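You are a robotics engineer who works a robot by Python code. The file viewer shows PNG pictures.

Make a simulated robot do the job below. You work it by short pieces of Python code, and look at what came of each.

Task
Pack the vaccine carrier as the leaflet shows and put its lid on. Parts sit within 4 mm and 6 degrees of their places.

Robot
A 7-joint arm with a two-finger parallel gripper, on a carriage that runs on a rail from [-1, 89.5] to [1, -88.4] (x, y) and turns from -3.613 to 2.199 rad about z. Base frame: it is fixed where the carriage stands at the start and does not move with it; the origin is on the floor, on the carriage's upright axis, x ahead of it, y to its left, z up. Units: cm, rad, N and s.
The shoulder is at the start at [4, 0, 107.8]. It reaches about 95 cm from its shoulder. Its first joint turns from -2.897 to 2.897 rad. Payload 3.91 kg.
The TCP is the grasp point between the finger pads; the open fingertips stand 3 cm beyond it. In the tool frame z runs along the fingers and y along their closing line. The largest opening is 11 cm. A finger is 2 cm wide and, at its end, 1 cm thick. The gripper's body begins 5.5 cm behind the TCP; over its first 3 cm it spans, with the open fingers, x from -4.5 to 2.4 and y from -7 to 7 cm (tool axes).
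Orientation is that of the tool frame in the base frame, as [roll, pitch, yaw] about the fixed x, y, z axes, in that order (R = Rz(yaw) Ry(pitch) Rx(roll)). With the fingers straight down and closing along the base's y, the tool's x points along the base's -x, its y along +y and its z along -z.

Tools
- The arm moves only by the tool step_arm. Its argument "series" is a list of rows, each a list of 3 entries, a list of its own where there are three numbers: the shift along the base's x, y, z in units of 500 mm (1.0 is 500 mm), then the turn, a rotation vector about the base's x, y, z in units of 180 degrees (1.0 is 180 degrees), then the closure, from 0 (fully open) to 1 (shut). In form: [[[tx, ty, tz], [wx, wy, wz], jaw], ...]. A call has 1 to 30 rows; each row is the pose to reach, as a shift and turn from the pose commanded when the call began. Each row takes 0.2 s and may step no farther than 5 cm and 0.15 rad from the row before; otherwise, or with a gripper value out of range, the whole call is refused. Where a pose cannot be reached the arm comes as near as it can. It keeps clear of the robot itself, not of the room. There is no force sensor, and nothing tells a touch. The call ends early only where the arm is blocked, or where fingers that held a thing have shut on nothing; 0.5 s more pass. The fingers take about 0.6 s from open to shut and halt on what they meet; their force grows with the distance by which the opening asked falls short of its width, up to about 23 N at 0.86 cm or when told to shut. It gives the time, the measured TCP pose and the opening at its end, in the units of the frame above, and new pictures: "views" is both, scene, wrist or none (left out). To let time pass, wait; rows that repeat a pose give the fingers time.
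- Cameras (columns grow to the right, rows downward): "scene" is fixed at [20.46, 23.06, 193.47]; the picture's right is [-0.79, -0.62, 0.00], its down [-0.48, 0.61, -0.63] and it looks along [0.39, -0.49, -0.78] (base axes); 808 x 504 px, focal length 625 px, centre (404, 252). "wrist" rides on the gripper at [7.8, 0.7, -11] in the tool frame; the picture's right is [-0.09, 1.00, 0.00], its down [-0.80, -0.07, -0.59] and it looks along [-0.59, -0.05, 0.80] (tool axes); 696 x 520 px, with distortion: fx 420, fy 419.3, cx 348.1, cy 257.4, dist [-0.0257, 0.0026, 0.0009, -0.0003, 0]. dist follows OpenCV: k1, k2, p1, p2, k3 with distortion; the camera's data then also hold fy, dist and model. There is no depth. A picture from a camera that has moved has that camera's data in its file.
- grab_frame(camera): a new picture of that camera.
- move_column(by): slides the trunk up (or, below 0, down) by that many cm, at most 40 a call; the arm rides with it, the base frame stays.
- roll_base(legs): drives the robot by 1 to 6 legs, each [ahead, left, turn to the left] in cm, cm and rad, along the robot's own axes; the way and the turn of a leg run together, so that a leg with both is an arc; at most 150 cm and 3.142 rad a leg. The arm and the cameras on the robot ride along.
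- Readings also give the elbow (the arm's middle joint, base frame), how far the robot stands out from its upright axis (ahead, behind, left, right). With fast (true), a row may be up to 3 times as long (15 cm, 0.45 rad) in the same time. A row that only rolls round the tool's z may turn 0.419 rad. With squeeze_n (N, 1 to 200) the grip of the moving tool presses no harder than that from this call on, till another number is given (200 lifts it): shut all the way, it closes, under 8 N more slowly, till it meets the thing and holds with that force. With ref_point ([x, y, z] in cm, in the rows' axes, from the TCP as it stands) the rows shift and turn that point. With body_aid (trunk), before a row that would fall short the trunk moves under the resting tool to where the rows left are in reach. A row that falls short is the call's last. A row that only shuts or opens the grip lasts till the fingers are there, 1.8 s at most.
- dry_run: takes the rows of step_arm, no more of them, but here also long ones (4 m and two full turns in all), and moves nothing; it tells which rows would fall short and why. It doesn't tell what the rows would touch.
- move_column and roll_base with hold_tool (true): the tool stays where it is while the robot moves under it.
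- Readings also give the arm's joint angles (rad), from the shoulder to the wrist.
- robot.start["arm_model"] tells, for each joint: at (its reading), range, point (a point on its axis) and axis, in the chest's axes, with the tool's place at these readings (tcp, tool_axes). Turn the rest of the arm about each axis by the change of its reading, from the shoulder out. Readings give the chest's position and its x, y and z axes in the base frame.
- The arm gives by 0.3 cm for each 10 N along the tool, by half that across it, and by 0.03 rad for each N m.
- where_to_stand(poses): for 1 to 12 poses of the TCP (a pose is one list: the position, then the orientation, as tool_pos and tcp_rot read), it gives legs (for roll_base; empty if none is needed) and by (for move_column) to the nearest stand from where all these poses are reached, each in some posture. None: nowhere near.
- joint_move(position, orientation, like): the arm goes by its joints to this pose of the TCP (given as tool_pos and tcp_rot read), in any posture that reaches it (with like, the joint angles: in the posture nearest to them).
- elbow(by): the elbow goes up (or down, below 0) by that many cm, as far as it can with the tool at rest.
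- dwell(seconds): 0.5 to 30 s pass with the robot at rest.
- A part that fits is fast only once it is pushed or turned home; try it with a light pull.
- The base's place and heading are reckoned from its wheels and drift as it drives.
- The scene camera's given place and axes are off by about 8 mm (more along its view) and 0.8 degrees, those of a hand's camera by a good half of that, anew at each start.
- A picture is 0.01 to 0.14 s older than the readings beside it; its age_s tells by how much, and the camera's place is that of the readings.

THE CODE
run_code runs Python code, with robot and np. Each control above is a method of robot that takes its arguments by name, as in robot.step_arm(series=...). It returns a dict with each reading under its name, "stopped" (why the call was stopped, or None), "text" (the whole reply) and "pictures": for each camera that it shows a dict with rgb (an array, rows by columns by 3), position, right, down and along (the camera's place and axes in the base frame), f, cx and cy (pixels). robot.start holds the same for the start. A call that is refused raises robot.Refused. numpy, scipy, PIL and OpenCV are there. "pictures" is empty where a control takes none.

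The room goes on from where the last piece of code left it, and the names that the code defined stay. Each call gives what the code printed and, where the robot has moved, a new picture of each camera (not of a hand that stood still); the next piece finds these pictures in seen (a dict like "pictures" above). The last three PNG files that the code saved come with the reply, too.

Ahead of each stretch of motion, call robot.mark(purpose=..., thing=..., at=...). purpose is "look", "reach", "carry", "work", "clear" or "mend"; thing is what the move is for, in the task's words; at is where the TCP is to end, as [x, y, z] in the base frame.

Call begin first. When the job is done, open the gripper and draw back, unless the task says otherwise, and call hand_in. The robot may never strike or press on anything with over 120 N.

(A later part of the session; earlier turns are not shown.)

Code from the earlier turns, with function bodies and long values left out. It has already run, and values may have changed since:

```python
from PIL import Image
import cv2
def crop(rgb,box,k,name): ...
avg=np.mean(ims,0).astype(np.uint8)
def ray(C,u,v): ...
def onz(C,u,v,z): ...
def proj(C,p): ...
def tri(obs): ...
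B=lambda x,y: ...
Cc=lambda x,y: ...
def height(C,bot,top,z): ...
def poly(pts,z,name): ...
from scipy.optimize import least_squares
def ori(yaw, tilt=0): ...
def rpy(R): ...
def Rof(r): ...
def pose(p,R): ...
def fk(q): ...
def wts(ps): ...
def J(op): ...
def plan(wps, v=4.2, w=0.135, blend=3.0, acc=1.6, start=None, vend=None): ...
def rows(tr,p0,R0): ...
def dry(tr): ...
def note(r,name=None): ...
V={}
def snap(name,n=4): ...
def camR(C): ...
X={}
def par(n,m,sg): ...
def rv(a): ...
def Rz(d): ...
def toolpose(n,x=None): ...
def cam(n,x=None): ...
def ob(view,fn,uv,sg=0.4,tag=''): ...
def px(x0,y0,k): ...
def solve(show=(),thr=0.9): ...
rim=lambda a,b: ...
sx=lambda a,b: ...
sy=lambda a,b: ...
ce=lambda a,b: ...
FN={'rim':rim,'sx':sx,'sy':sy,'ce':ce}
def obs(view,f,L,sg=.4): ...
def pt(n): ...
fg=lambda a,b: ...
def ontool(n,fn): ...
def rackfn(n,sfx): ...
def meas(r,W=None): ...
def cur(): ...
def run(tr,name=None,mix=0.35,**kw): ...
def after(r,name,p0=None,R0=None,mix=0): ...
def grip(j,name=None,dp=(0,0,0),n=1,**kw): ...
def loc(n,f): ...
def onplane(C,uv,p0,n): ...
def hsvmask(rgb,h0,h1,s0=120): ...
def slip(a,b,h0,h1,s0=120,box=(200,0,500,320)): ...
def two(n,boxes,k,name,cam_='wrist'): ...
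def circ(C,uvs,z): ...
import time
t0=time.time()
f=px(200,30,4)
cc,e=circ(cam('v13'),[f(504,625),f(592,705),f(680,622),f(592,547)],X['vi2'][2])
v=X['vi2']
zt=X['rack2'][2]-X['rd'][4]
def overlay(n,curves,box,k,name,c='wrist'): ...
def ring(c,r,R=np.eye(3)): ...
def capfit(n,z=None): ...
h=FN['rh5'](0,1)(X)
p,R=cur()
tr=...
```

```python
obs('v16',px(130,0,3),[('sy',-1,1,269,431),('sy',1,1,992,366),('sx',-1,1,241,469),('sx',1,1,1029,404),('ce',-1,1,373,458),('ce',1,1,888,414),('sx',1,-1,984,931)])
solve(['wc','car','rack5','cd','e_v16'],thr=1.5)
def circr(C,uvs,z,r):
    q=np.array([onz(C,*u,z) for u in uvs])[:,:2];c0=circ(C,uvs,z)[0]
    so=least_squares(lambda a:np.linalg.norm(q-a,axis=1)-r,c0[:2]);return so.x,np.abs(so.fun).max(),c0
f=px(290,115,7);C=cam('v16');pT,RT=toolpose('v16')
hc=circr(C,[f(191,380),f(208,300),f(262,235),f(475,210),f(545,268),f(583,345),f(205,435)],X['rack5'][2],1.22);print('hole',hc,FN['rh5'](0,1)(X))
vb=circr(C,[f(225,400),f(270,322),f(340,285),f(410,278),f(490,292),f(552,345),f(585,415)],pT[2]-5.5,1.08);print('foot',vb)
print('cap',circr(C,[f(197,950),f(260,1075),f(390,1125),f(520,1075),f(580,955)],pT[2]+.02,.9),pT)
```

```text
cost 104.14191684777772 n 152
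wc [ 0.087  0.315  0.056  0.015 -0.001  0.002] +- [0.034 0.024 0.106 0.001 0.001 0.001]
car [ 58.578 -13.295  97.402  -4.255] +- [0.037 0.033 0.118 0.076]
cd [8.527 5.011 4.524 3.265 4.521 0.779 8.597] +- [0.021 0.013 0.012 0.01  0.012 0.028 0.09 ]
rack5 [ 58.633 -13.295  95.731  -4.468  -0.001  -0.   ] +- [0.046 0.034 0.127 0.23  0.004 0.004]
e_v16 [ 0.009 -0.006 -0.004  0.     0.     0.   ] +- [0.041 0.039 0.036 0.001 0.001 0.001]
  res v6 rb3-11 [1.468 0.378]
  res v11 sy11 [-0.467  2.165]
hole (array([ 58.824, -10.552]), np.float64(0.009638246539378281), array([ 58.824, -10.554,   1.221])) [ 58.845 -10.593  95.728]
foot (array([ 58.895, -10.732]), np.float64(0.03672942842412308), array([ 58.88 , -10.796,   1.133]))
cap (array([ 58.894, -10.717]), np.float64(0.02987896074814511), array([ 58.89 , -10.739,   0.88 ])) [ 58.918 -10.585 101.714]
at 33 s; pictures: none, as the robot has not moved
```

```python
def band(n):
    m=hsvmask(V[n]['wrist']['rgb'],128,155,70);o=[]
    for y0,y1 in((170,200),(205,290)):
        ys,xs=np.nonzero(m[y0:y1,340:353]);o+= [ys.min()+y0 if len(ys) else -1]
    return np.array(o)
p,R=cur();d=np.array([-0.07,0.13,0])
run(plan([(p+d+[0,0,-0.1],None,None),(p+d+[0,0,-0.9],None,None)],v=.3,acc=.4,blend=.05),'v17',mix=.9)
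print(band('v16'),band('v17'))
if np.abs(band('v16')-band('v17')).max()<=1 and V['v17']['pc'][2]-(p[2]-.9)<.14:
    p,R=cur();run(plan([([p[0],p[1],99.0],None,None)],v=1,acc=.7,vend=.3),'v18',mix=.9);print(band('v18'))
two(['v16','v17']+(['v18'] if 'v18' in V else []),[(230,125,470,245)],4,'a.png')
```

```text
v17 stopped None t 33.9 pos [ 58.805 -10.392 100.901] open 2.1 q [-0.808, 0.824, -0.445, 1.194, 0.342, 1.194, 2.011] chest [0.48, -44.69, 107.88] elbow [26.78, -24.32, 131.09]
   off aim [0.013 0.07  0.057] [-0.045 -0.207  0.079]
[184 218] [184 218]
v18 stopped None t 35.1 pos [ 58.898 -10.499  99.015] open 2.1 q [-0.806, 0.841, -0.44, 1.213, 0.347, 1.157, 2.005] chest [0.49, -44.69, 107.88] elbow [27.06, -23.58, 130.76]
   off aim [ 0.105 -0.044  0.015] [-0.104 -0.136  0.095]
[184 218]
at 35 s; pictures: scene, wrist, a.png
```

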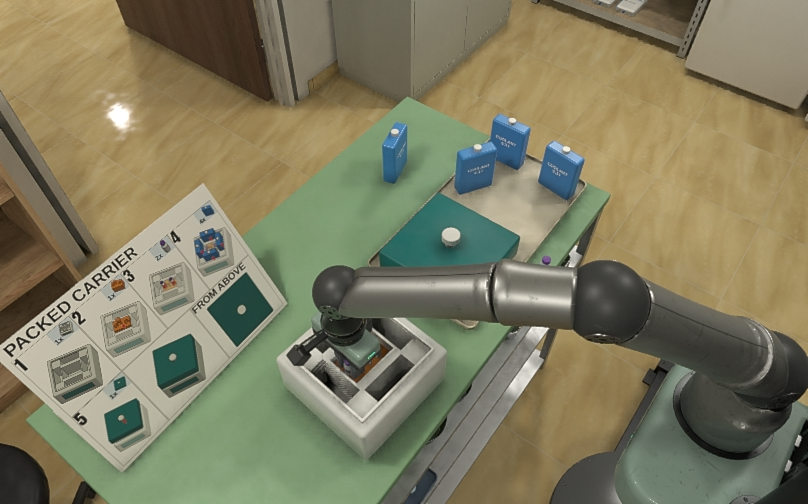

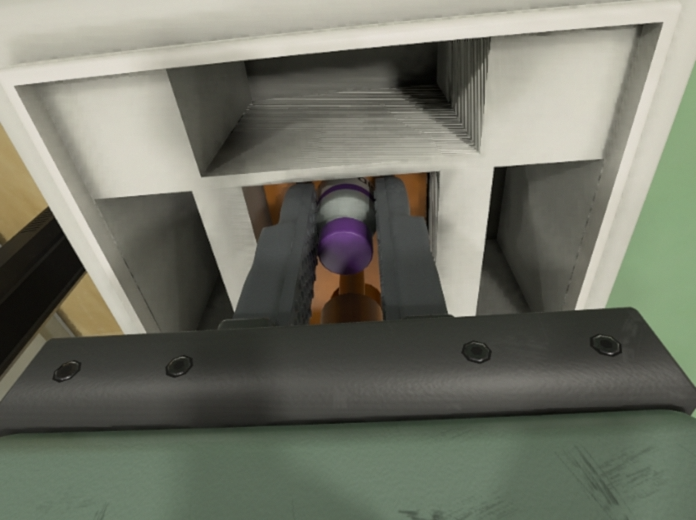

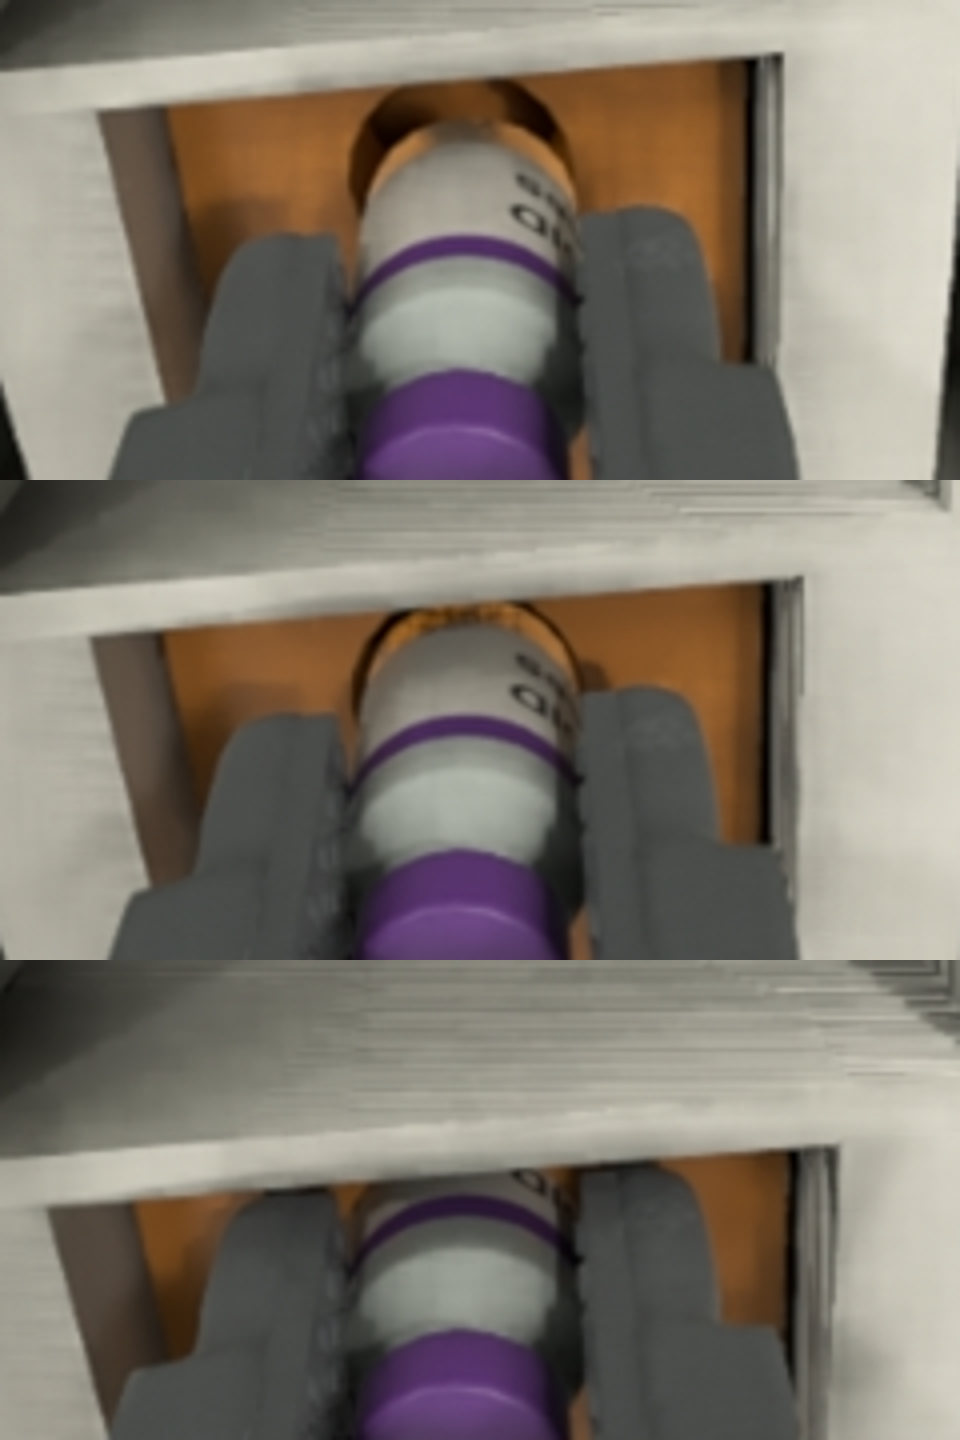

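```python
p,R=cur()
robot.mark(purpose='clear',thing='vial',at=[p[0],p[1],107])
grip(J(3.1),'v19',mix=.9);print(band('v19'))
par('vi1',[45.07,-55.25,91.55],2);ob('S',pt('vi1'),px(525,185,12)(260,892),.3,'vi1');v=onz(cam('S'),*px(525,185,12)(260,892),91.55);print(v)
robot.mark(purpose='reach',thing='vial',at=[v[0],v[1],91.5])
tr=plan([((p[0],p[1],107.5),None,None),((57,-18,107),ori(-80),J(3.6)),((v[0],v[1],100.5),ori(0),J(4.2)),((v[0],v[1],96.0),None,None)],blend=1.5)
print(len(tr),dry(tr));run(tr,'v20',mix=.7)
crop(V['v20']['wrist']['rgb'],(280,100,420,230),8,'a.png')
crop(V['v20']['scene']['rgb'],(315,310,405,400),10,'b.png')
```

```text
v19 stopped None t 35.7 pos [ 58.863 -10.494  99.004] open 3.09 q [-0.806, 0.841, -0.438, 1.215, 0.347, 1.157, 2.005] chest [0.48, -44.69, 107.88] elbow [27.06, -23.58, 130.76]
   off aim [ 0.059 -0.034  0.003] [-0.087 -0.094  0.092]
[180 213]
[ 45.033 -55.195  91.55 ]
18 every row is in reach
v20 stopped None t 39.7 pos [ 44.985 -55.255  95.943] open 4.01 q [-0.014, 0.361, -0.311, 2.126, 0.173, 0.675, -0.412] chest [0.48, -44.68, 107.84] elbow [21.23, -45.61, 142.28]
   off aim [-0.049 -0.059 -0.057] [-0.024 -0.141 -0.066]
at 40 s; pictures: scene, wrist, a.png, b.png
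```

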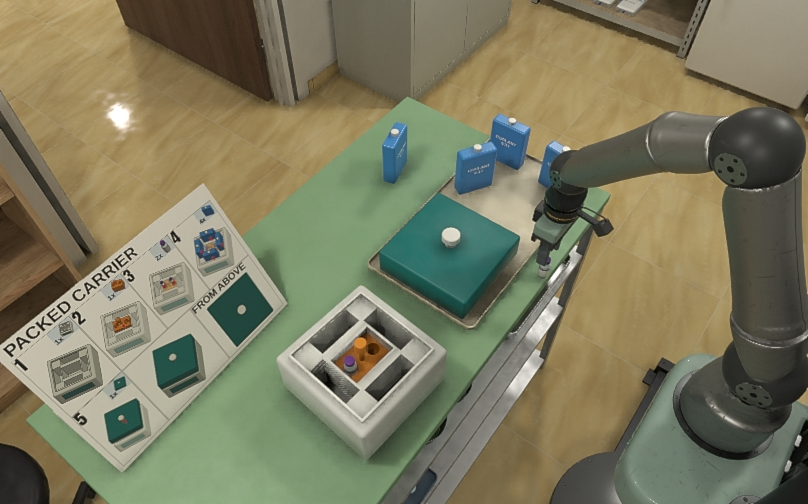

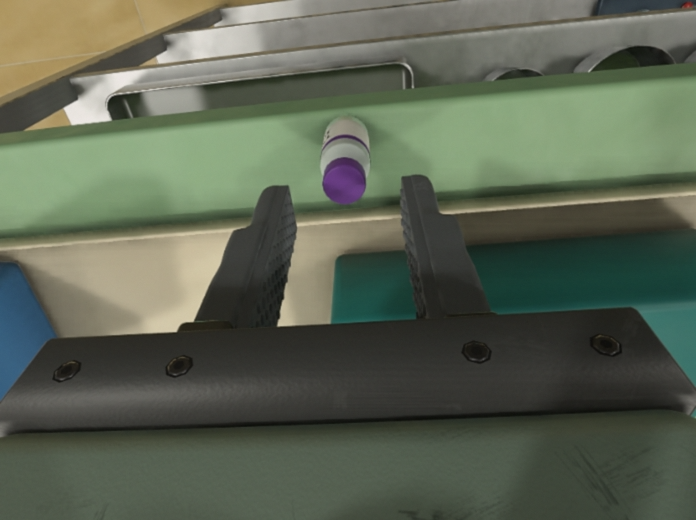

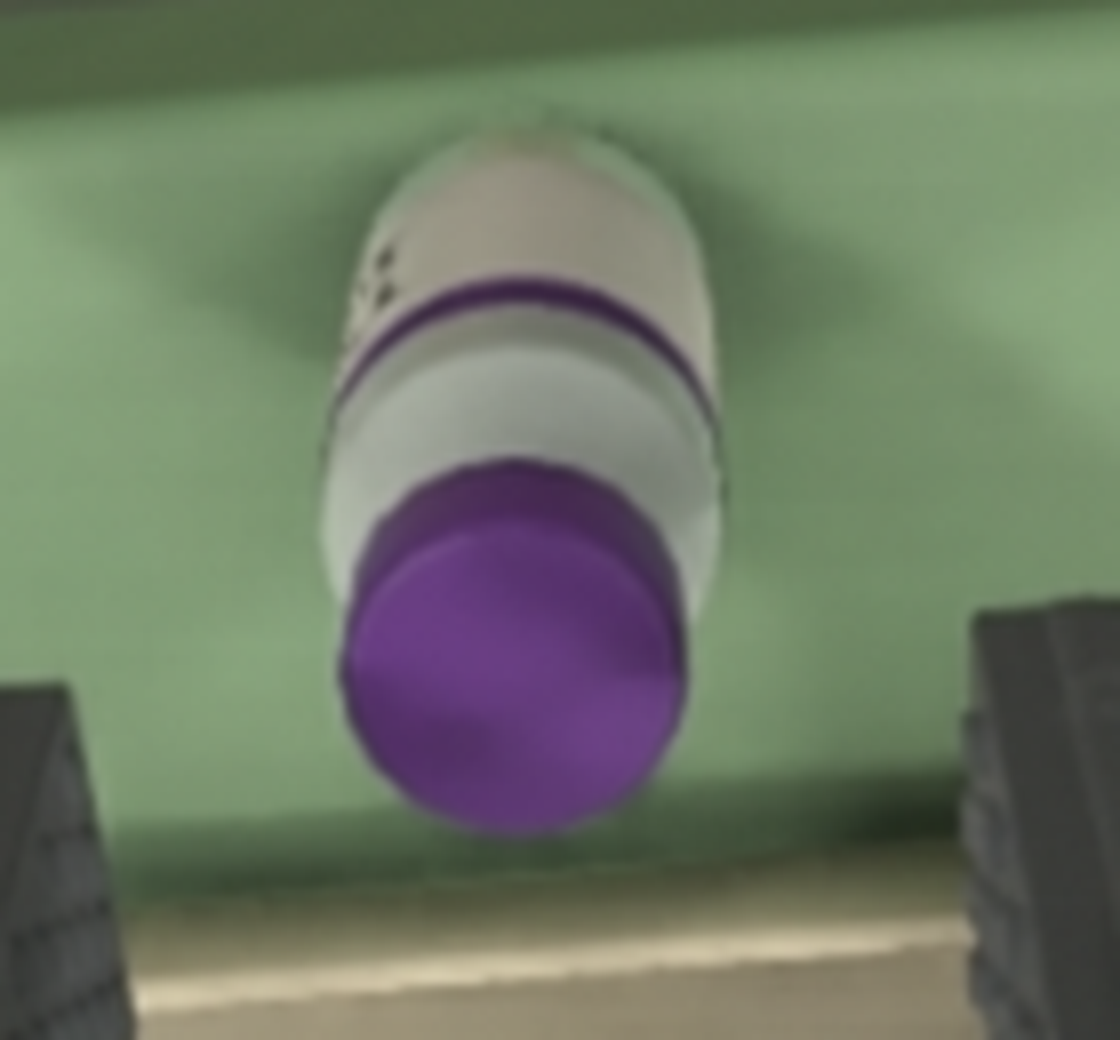

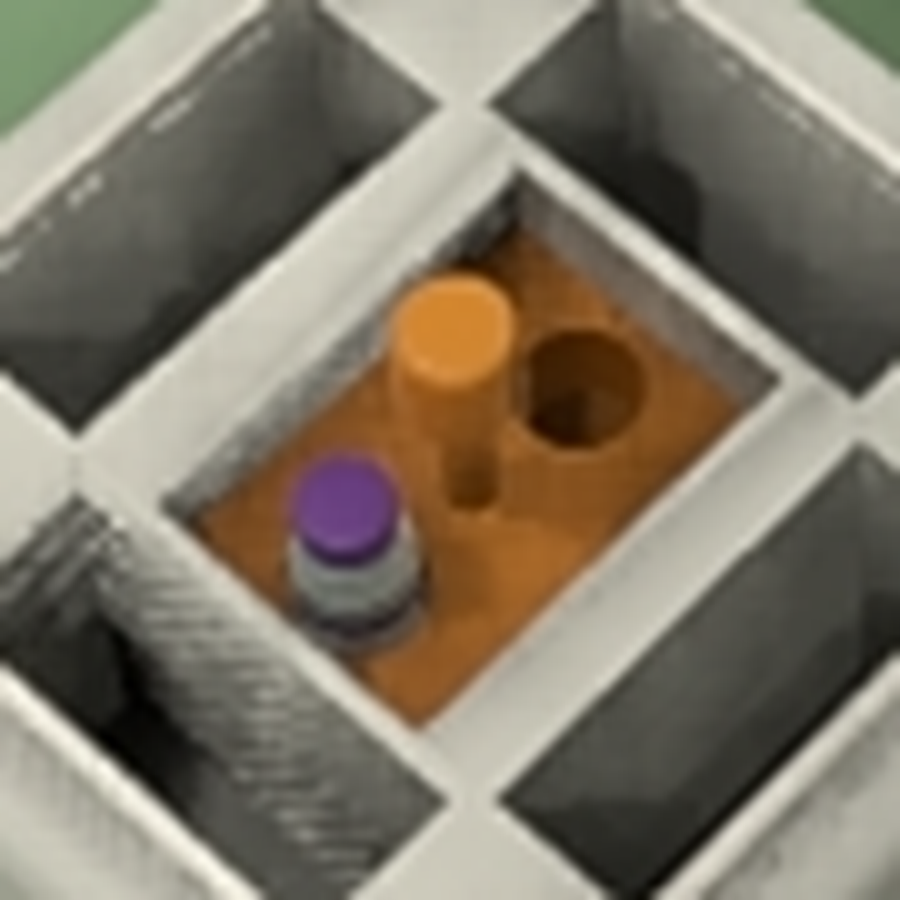

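```python
f=px(280,100,8)
cc,e=circ(cam('v20'),[f(338,675),f(515,835),f(690,675),f(515,518)],91.55);print(cc,e)
ob('v20',pt('vi1'),proj(cam('v20'),[cc[0],cc[1],91.55])[0],tag='vi1')
solve(['vi1'],thr=1.6);v=X['vi1']
assert abs(v[2]-91.6)<.4
robot.mark(purpose='reach',thing='vial',at=[v[0],v[1],v[2]])
run(plan([((v[0]+.04,v[1],v[2]+.02),ori(0),J(3.6))],v=2,acc=1,vend=.7),'v21',mix=.8)
print(capfit('v21'),proj(cam('v21'),v))
if abs(capfit('v21')[0]-proj(cam('v21'),v)[0,0])<6:
    r=grip(1.0,'v22',squeeze_n=12,mix=.8)
two(['v15','v22'],[(270,130,430,300)],4,'a.png');print(band('v15'),band('v22'))
```

```text
[ 44.915 -55.389   0.888] 0.0006848595761518306
cost 104.23472294814299 n 154
vi1 [ 45.087 -55.417  91.245] +- [0.073 0.068 0.171]
  res v11 sy11 [-0.467  2.166]
v21 stopped None t 41.0 pos [ 45.044 -55.392  91.177] open 3.71 q [0.026, 0.463, -0.269, 2.145, 0.225, 0.557, -0.459] chest [0.48, -44.69, 107.84] elbow [24.68, -46.19, 140.19]
   off aim [-0.083  0.025 -0.088] [-0.09  -0.193 -0.123]
(np.float64(344.40118212042853), np.int64(273), np.int64(2707)) [[344.341 251.465]]
v22 stopped None t 42.1 pos [ 45.04  -55.428  91.185] open 2.1 q [0.028, 0.463, -0.269, 2.145, 0.225, 0.557, -0.459] chest [0.48, -44.69, 107.84] elbow [24.68, -46.19, 140.19]
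   off aim [-0.07  -0.016 -0.062] [-0.068 -0.163 -0.128]
[184 218] [183 217]
at 42 s; pictures: scene, wrist, a.png
```

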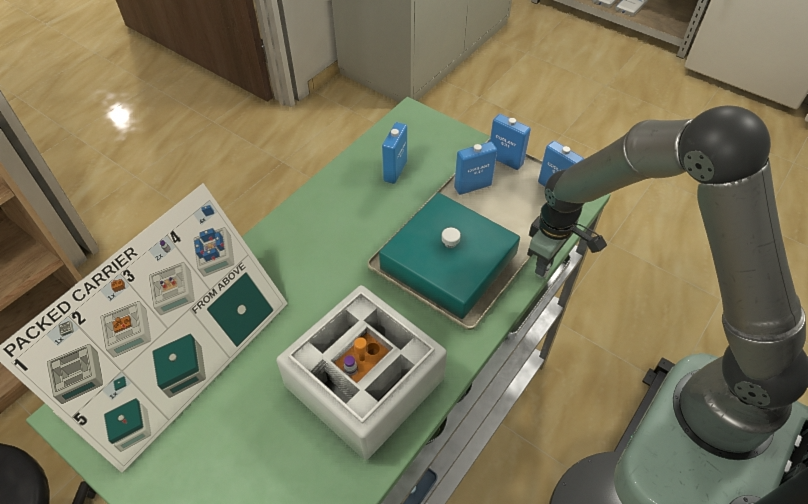

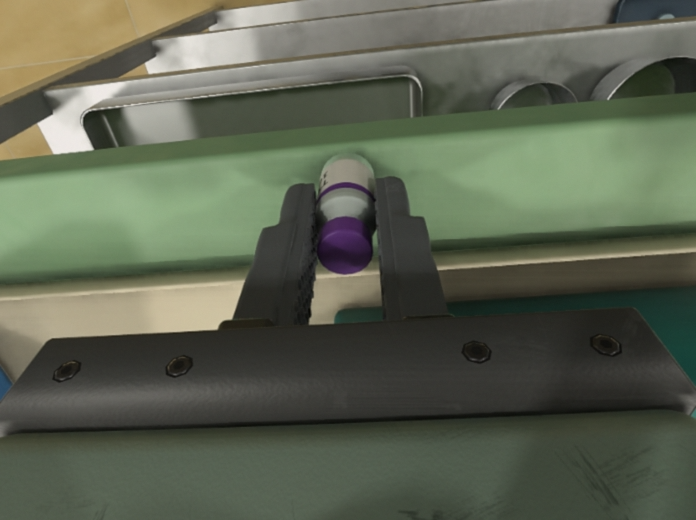

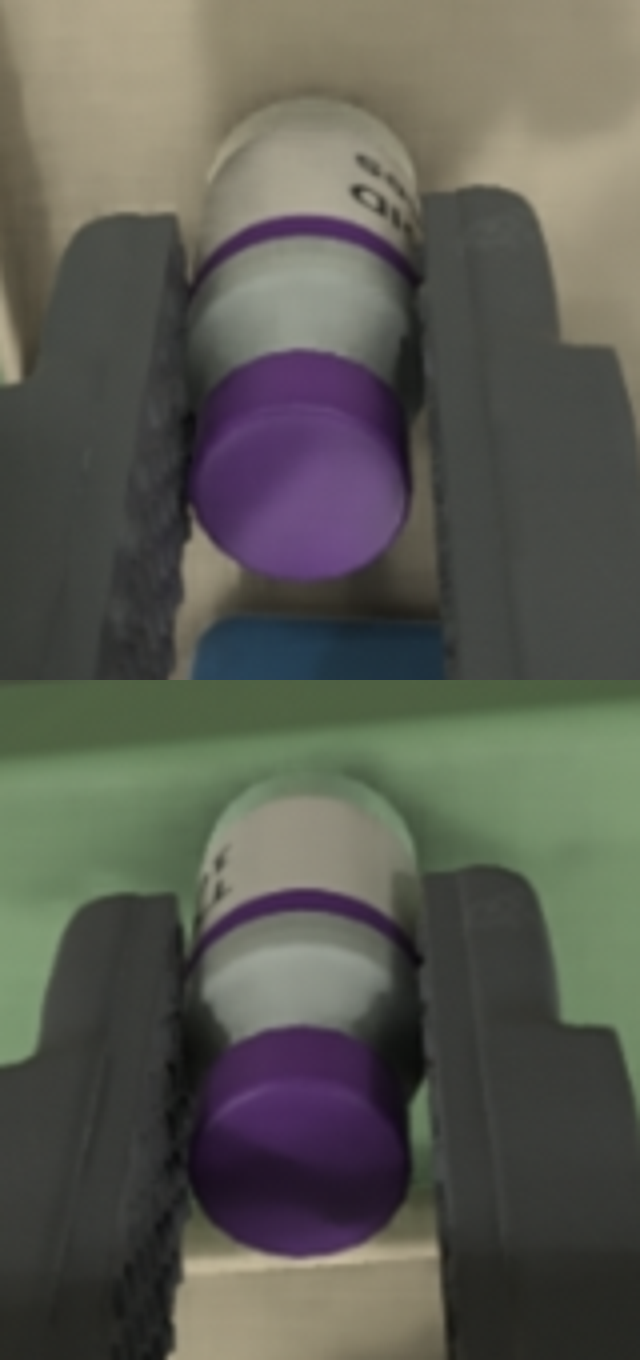

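```python
h=FN['rh5'](0,-1)(X)+[0,-.04,0];p,R=cur();print(h)
robot.mark(purpose='carry',thing='vial',at=[h[0],h[1],98.9])
tr=plan([((p[0],p[1],99),None,None),((51,-37,106),ori(45),None),((h[0],h[1],107.5),ori(85.6),None),((h[0],h[1],101.75),None,None)],blend=1.3,vend=.7)
print(len(tr),dry(tr));run(tr,'v23',mix=.8)
crop(V['v23']['wrist']['rgb'],(130,0,570,320),3,'a.png')
crop(V['v23']['wrist']['rgb'],(290,115,410,285),7,'b.png')
```

```text
[ 58.422 -16.037  95.731]
19 every row is in reach
v23 stopped None t 46.2 pos [ 58.401 -16.158 101.754] open 2.1 q [-0.44, 0.686, 0.077, 1.346, -0.058, 1.11, -0.965] chest [0.56, -44.64, 107.74] elbow [28.64, -33.1, 134.77]
   off aim [-0.021 -0.121  0.004] [-0.102 -0.25  -0.142]
at 46 s; pictures: scene, wrist, a.png, b.png
```

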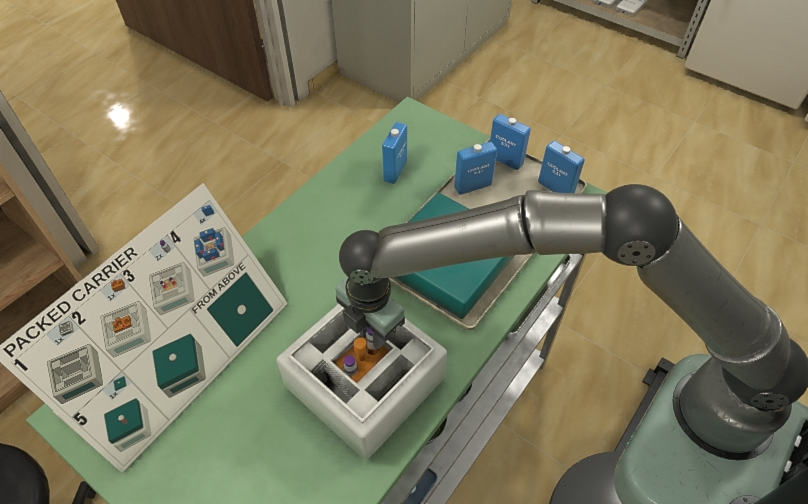

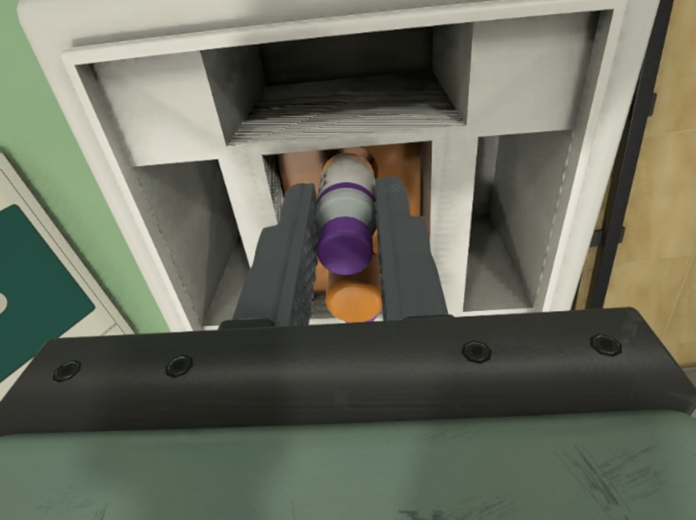

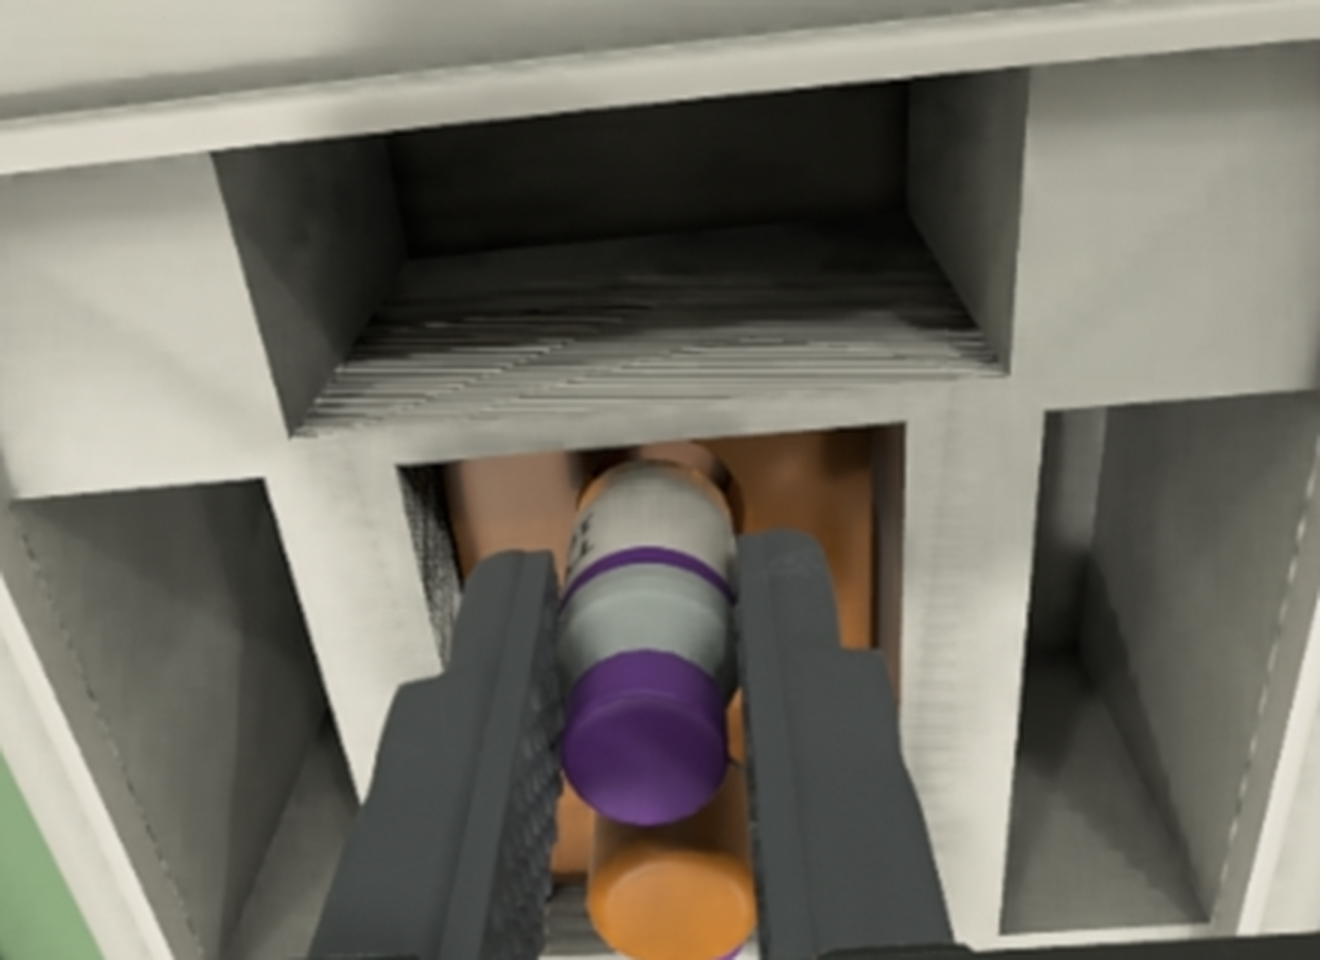

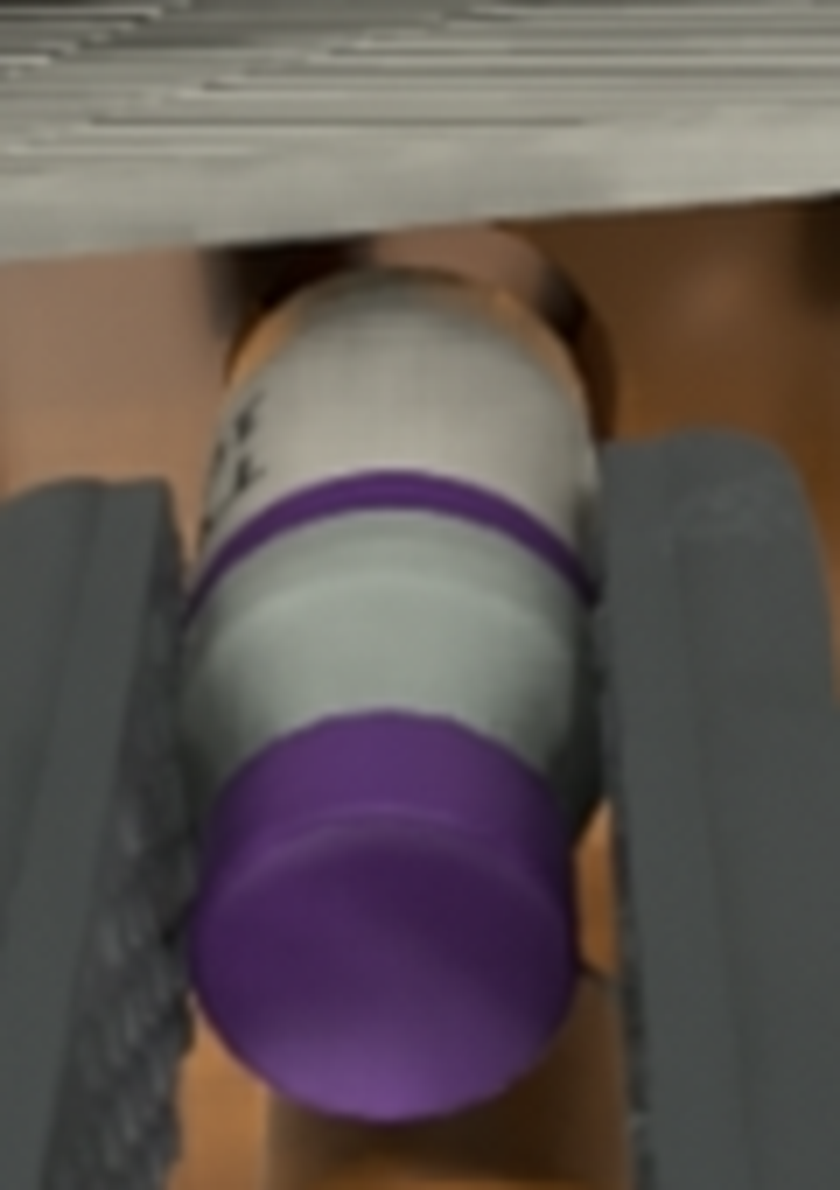

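```python
obs('v23',px(130,0,3),[('sy',1,-1,288,438),('sy',-1,-1,1010,374),('sx',1,-1,263,477),('sx',-1,-1,1045,411),('ce',1,-1,395,465),('ce',-1,-1,906,421),('sx',-1,1,1000,936)])
solve(['wc','car','rack5','cd','e_v23'],thr=1.5)
f=px(290,115,7);C=cam('v23');pT,RT=toolpose('v23')
hc=circr(C,[f(225,365),f(252,300),f(490,224),f(550,258),f(592,310),f(616,385)],X['rack5'][2],1.22);print('hole',hc,FN['rh5'](0,-1)(X))
vb=circr(C,[f(222,392),f(265,315),f(335,275),f(405,266),f(490,283),f(552,335),f(585,405)],pT[2]-5.52,1.08);print('foot',vb,pT)
```

```text
cost 106.88407813595522 n 161
wc [ 0.083  0.313  0.059  0.015 -0.001  0.002] +- [0.031 0.024 0.104 0.001 0.001 0.001]
car [ 58.575 -13.299  97.396  -4.255] +- [0.031 0.028 0.112 0.075]
cd [8.528 5.011 4.525 3.265 4.523 0.778 8.603] +- [0.02  0.012 0.011 0.009 0.012 0.028 0.09 ]
rack5 [ 58.63  -13.299  95.727  -4.467  -0.001  -0.   ] +- [0.043 0.03  0.123 0.229 0.004 0.004]
e_v23 [ 0.016  0.014 -0.008 -0.     0.     0.   ] +- [0.031 0.04  0.033 0.001 0.001 0.001]
  res v6 rb3-11 [1.461 0.379]
  res v11 sy11 [-0.486  2.178]
hole (array([ 58.392, -16.033]), np.float64(0.009177447664241), array([ 58.394, -16.024,   1.226])) [ 58.419 -16.001  95.729]
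foot (array([ 58.482, -16.079]), np.float64(0.04184040882307927), array([ 58.498, -16.006,   1.139])) [ 58.417 -16.144 101.746]
at 46 s; pictures: none, as the robot has not moved
```

```python
p,R=cur();d=np.array([-0.08,0.04,0])
run(plan([(p+d+[0,0,-0.1],None,None),(p+d+[0,0,-0.9],None,None)],v=.3,acc=.4,blend=.05),'v24',mix=.9)
print(band('v23'),band('v24'))
if np.abs(band('v23')-band('v24')).max()<=1 and V['v24']['pc'][2]-(p[2]-.9)<.14:
    p,R=cur();run(plan([([p[0],p[1],98.88],None,None)],v=1,acc=.7,vend=.3),'v25',mix=.9);print(band('v25'))
two(['v23','v24']+(['v25'] if 'v25' in V else []),[(230,125,470,245)],4,'a.png')
crop(avg,(370,112,420,192),14,'b.png')
crop(avg,(445,105,595,208),9,'c.png')
```

```text
v24 stopped None t 47.3 pos [ 58.402 -16.029 100.951] open 2.1 q [-0.442, 0.693, 0.077, 1.356, -0.059, 1.093, -0.962] chest [0.56, -44.64, 107.74] elbow [28.83, -32.89, 134.38]
   off aim [ 0.064 -0.008  0.1  ] [-0.045 -0.185 -0.123]
[183 217] [183 217]
v25 stopped None t 48.6 pos [ 58.309 -15.943  98.923] open 2.1 q [-0.443, 0.716, 0.079, 1.375, -0.061, 1.051, -0.958] chest [0.57, -44.65, 107.74] elbow [29.27, -32.54, 133.9]
   off aim [-0.035  0.078  0.043] [-0.004 -0.147 -0.109]
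[185 217]
at 49 s; pictures: scene, wrist, a.png, b.png, c.png
```

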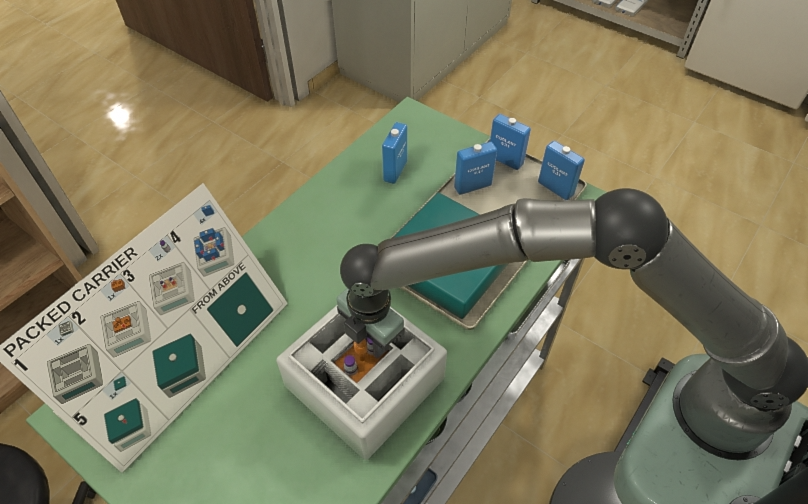

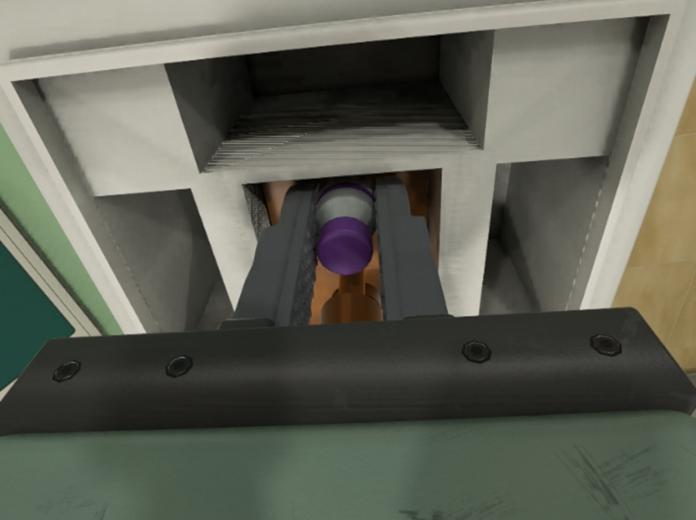

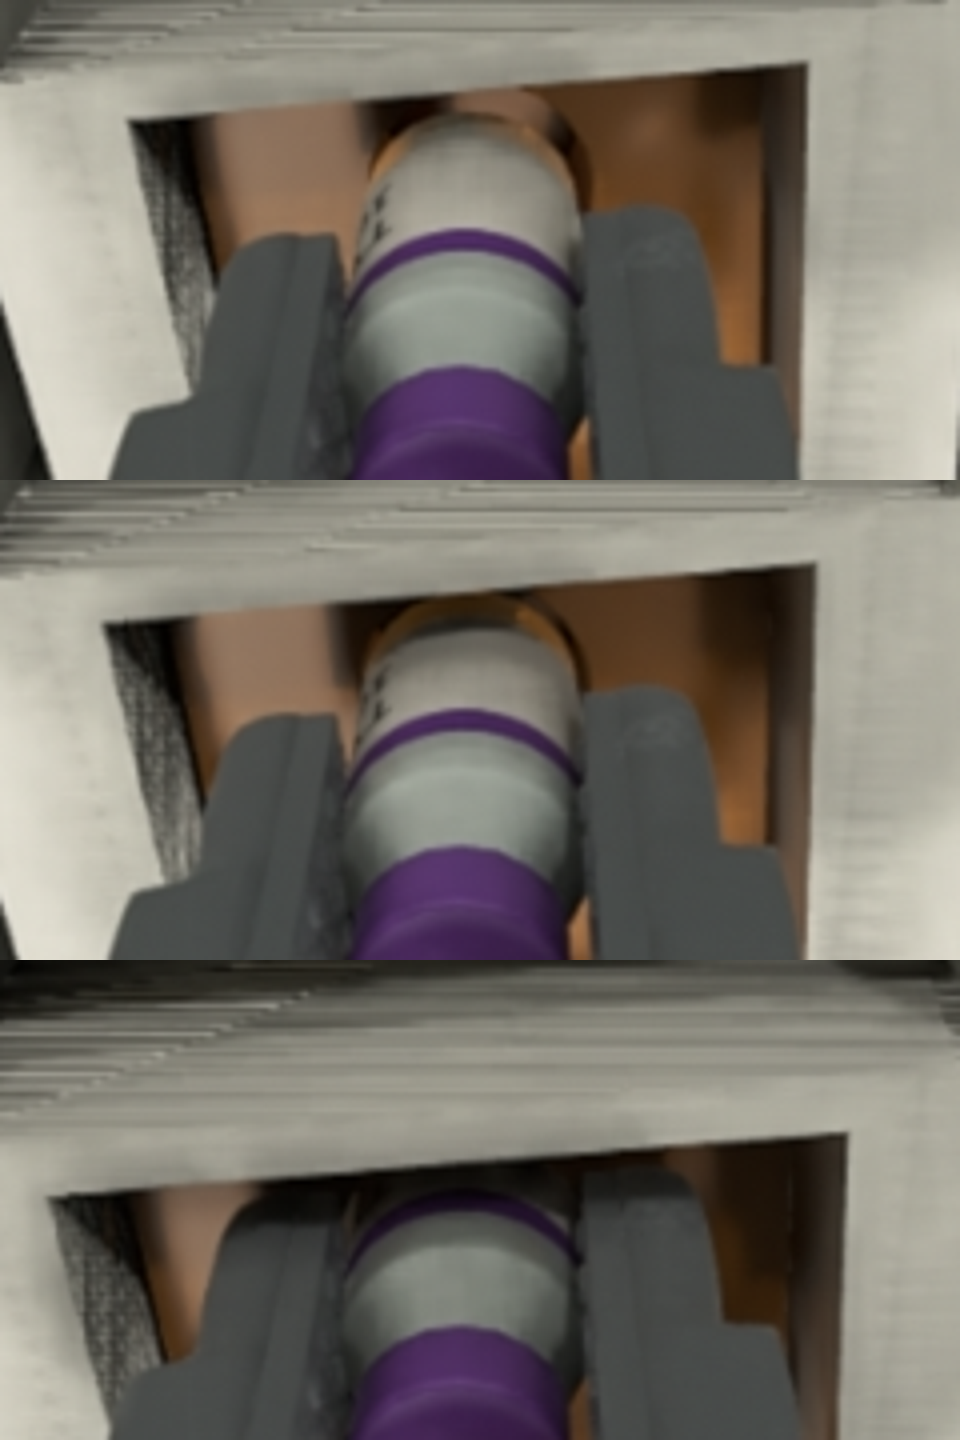

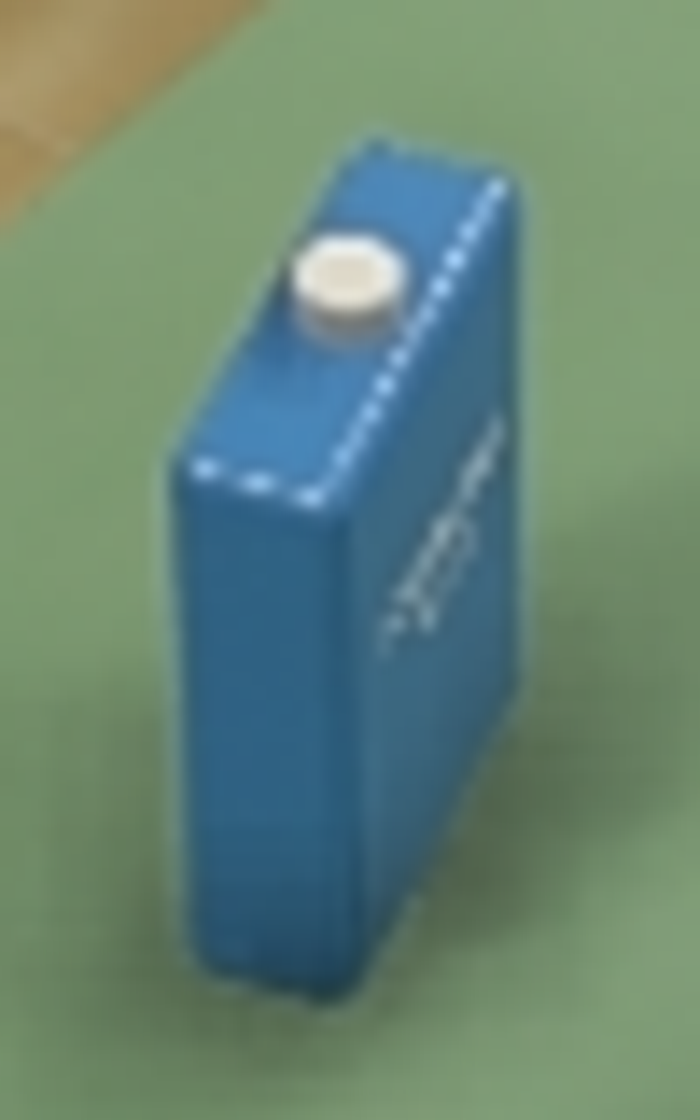

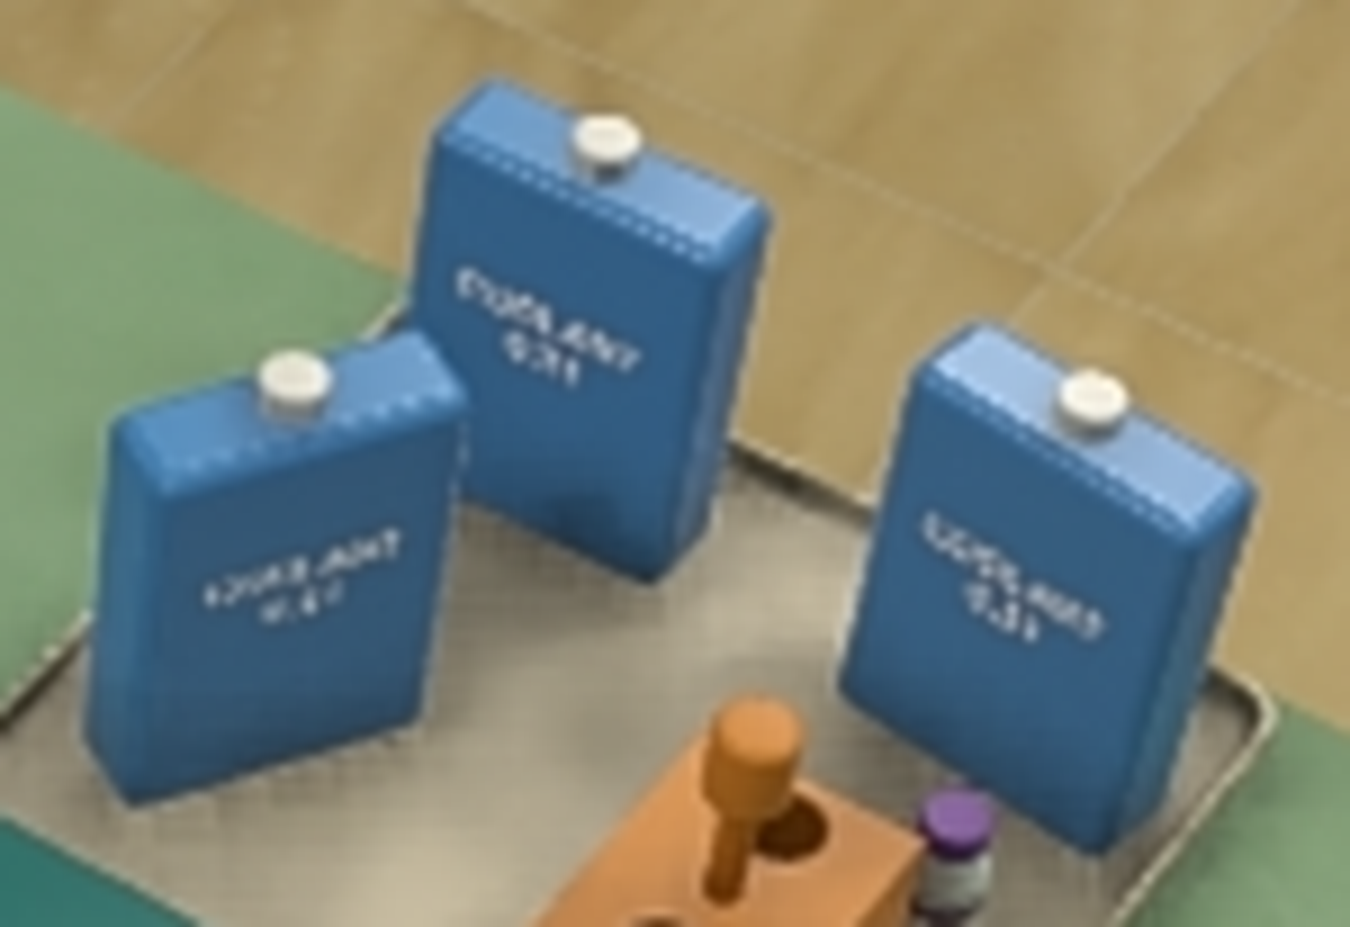

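```python
from scipy.spatial import ConvexHull
from scipy.ndimage import map_coordinates
import itertools
SG=np.array(list(itertools.product((-1,1),repeat=3)),float)
def box_edges(C,c,R,h,r):
    # silhouette edges of a rounded box: list of (i,j)
    P_=c+(SG*(np.array(h)-r))@R.T;q=P_-C['position'];uv=np.stack([q@C['right'],q@C['down']],1)/(q@C['along'])[:,None]
    v=ConvexHull(uv).vertices;return [(v[i],v[(i+1)%len(v)]) for i in range(len(v))]
def edge_pts(C,c,R,h,r,ij,t):
    P_=c+(SG*(np.array(h)-r))@R.T;a=P_[ij[:,0]];b=P_[ij[:,1]];m=a+(b-a)*t[:,None]
    e=(b-a)/np.linalg.norm(b-a,axis=1)[:,None]
    n=np.cross(e,m-C['position']);n/=np.linalg.norm(n,axis=1)[:,None];n*=np.sign(((m-c)*n).sum(1))[:,None]
    return m+r*n,n,e
def isblue(c): return (c[...,2]>1.35*c[...,0]+4)&(c[...,2]>1.12*c[...,1])
def isteal(c): return (c[...,1]>1.25*c[...,0]+3)&(c[...,2]>1.2*c[...,0])&(c[...,2]<1.12*c[...,1])
def gmask(op):
    m=np.zeros((520,696),np.uint8);C=cam('T')
    cv2.fillPoly(m,[np.array([[0,378],[35,325],[640,298],[696,340],[696,520],[0,520]])],1)
    for sgn in(-1,1):
        for ps in([(a,sgn*(op/2+b),z) for a in(-1,1) for b in(0,1.15) for z in(3.05,0)],[(a,sgn*(op/2+b*w),z) for a in(-1.05,1.05) for b in(0,1) for z,w in((.8,1.6),(-5.5,2.3))]):
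            cv2.fillConvexPoly(m,cv2.convexHull(proj(C,ps).astype(np.int32)),1)
    return cv2.dilate(m,np.ones((9,9),np.uint8))
def find_edges(C,img,msk,c,R,h,r,win,test):
    ij=[];t=[]
    for e in box_edges(C,c,R,h,r):
        q=proj(C,edge_pts(C,c,R,h,r,np.array([e,e]),np.array([0,1.]))[0]);n=int(np.clip(np.linalg.norm(q[0]-q[1])/3,2,60))
        for a in np.linspace(.06,.94,n): ij.append(e);t.append(a)
    ij=np.array(ij);t=np.array(t);m,n,e=edge_pts(C,c,R,h,r,ij,t)
    q=proj(C,m);d=proj(C,m+.05*e)-q;nn=np.stack([-d[:,1],d[:,0]],1);nn/=np.linalg.norm(nn,axis=1)[:,None];nn*=np.sign(((proj(C,m+.05*n)-q)*nn).sum(1))[:,None]
    sv=np.arange(-win-2.5,win+2.51,.25);keep=[];U=[]
    for i in range(len(q)):
        L=q[i]+sv[:,None]*nn[i]
        if L.min()<1 or L[:,0].max()>img.shape[1]-2 or L[:,1].max()>img.shape[0]-2: continue
        if msk is not None and msk[int(q[i,1]),int(q[i,0])]: continue
        col=np.stack([map_coordinates(img[...,k],[L[:,1],L[:,0]],order=1) for k in range(3)],1);b=test(col)
        g=np.linalg.norm(col[8:]-col[:-8],axis=1);best=None
        for k in range(10,len(sv)-10):
            if b[k-9] and not b[k+9] and(best is None or g[k-4]>g[best-4]): best=k
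        if best is None or best in(10,len(sv)-11): continue
        ci,co=col[best-9],col[best+9];w=np.clip((col[best-9:best+10]-co)@(ci-co)/((ci-co)@(ci-co)),0,1)
        keep.append(i);U.append(q[i]+nn[i]*(sv[best-9]+(w.sum()-.5)*.25))
    return ij[keep],t[keep],np.array(U).reshape(-1,2),nn[keep]
def src(n,c='wrist'):
    if c=='wrist': return (cam(n),V[n]['wrist']['rgb'].astype(float),gmask(V[n]['r']['opening']))
    return (cam('S'),V[n]['scene']['rgb'].astype(float),None)
def silfit(items,x0,sg,wins=(7,3,2),test=isblue,verbose=True):
    # items: (source, model(x)->(c,R,h,r))
    x0=np.array(x0,float);sg=np.array(sg,float);x=x0.copy()
    for win in wins:
        E=[find_edges(*S,*m(x),win,test) for S,m in items]
        def res(x,split=False):
            o=[((proj(S[0],edge_pts(S[0],*m(x),e[0],e[1])[0])-e[2])*e[3]).sum(1) if len(e[1]) else np.zeros(0) for (S,m),e in zip(items,E)]
            if split: return o
            e=np.concatenate(o);return np.r_[np.sign(e)*np.sqrt(np.log1p((e/.6)**2))*.4,(x-x0)/sg]
        so=least_squares(res,x,x_scale=sg);x=so.x
    if verbose: print('fit',x,'+-',np.sqrt(np.diag(np.linalg.inv(so.jac.T@so.jac))),[(len(o),round(float(np.median(np.abs(o))),2) if len(o) else 0) for o in res(x,True)])
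    return x
def sil(C,c,R,h,r): return [edge_pts(C,c,R,h,r,np.array([e]*12),np.linspace(0,1,12))[0] for e in box_edges(C,c,R,h,r)]
# x: hl,ht,hh,r,zbottom, then x,y,yaw of p2,p3,p4
mk=lambda i:(lambda x:(np.array([x[5+3*i],x[6+3*i],x[4]+x[2]]),Rz(x[7+3*i]),x[:3],x[3]))
items=[(src('v2'),mk(i)) for i in range(3)]+[(src('v25','scene'),mk(i)) for i in range(3)]+[(src('v3'),mk(2)),(src('v3'),mk(1)),(src('v4'),mk(1)),(src('v13'),mk(2)),(src('v13'),mk(1)),(src('v13'),mk(0))]
xp=silfit(items,[4.3,1.5,5.8,.4,86.2,*X['p2'][:2],60,*X['p3'][:2],1,*X['p4'][:2],-5],[.5,.5,.5,.05,.3]+[1,1,5]*3)
PH,PRAD=xp[:3],xp[3]
x1=silfit([(src('v25','scene'),lambda x:(np.array([x[0],x[1],x[2]+PH[2]]),Rz(x[3]),PH,PRAD))],[*onz(cam('S'),*px(370,112,14)(350,272),98.25)[:2],85.65,20],[2,2,.15,5])
overlay('v2',sum([sil(cam('v2'),*mk(i)(xp)) for i in range(3)],[]),(140,20,420,330),4,'a.png')
```

```text
fit [  4.326   1.546   5.858   0.436  86.306  70.791 -67.54   59.649  69.473 -79.715   0.479  55.062 -78.778  -7.646] +- [0.018 0.017 0.023 0.046 0.047 0.038 0.021 0.599 0.03  0.027 0.307 0.015 0.022 0.273] [(85, 0.17), (73, 0.14), (98, 0.22), (38, 0.26), (36, 0.22), (42, 0.17), (141, 0.14), (47, 0.46), (97, 0.18), (49, 0.21), (58, 0.12), (29, 0.78)]
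fit [ 87.624 -61.681  85.65   20.034] +- [0.381 0.419 0.149 4.994] [(12, 0.08)]
at 49 s; pictures: a.png
```

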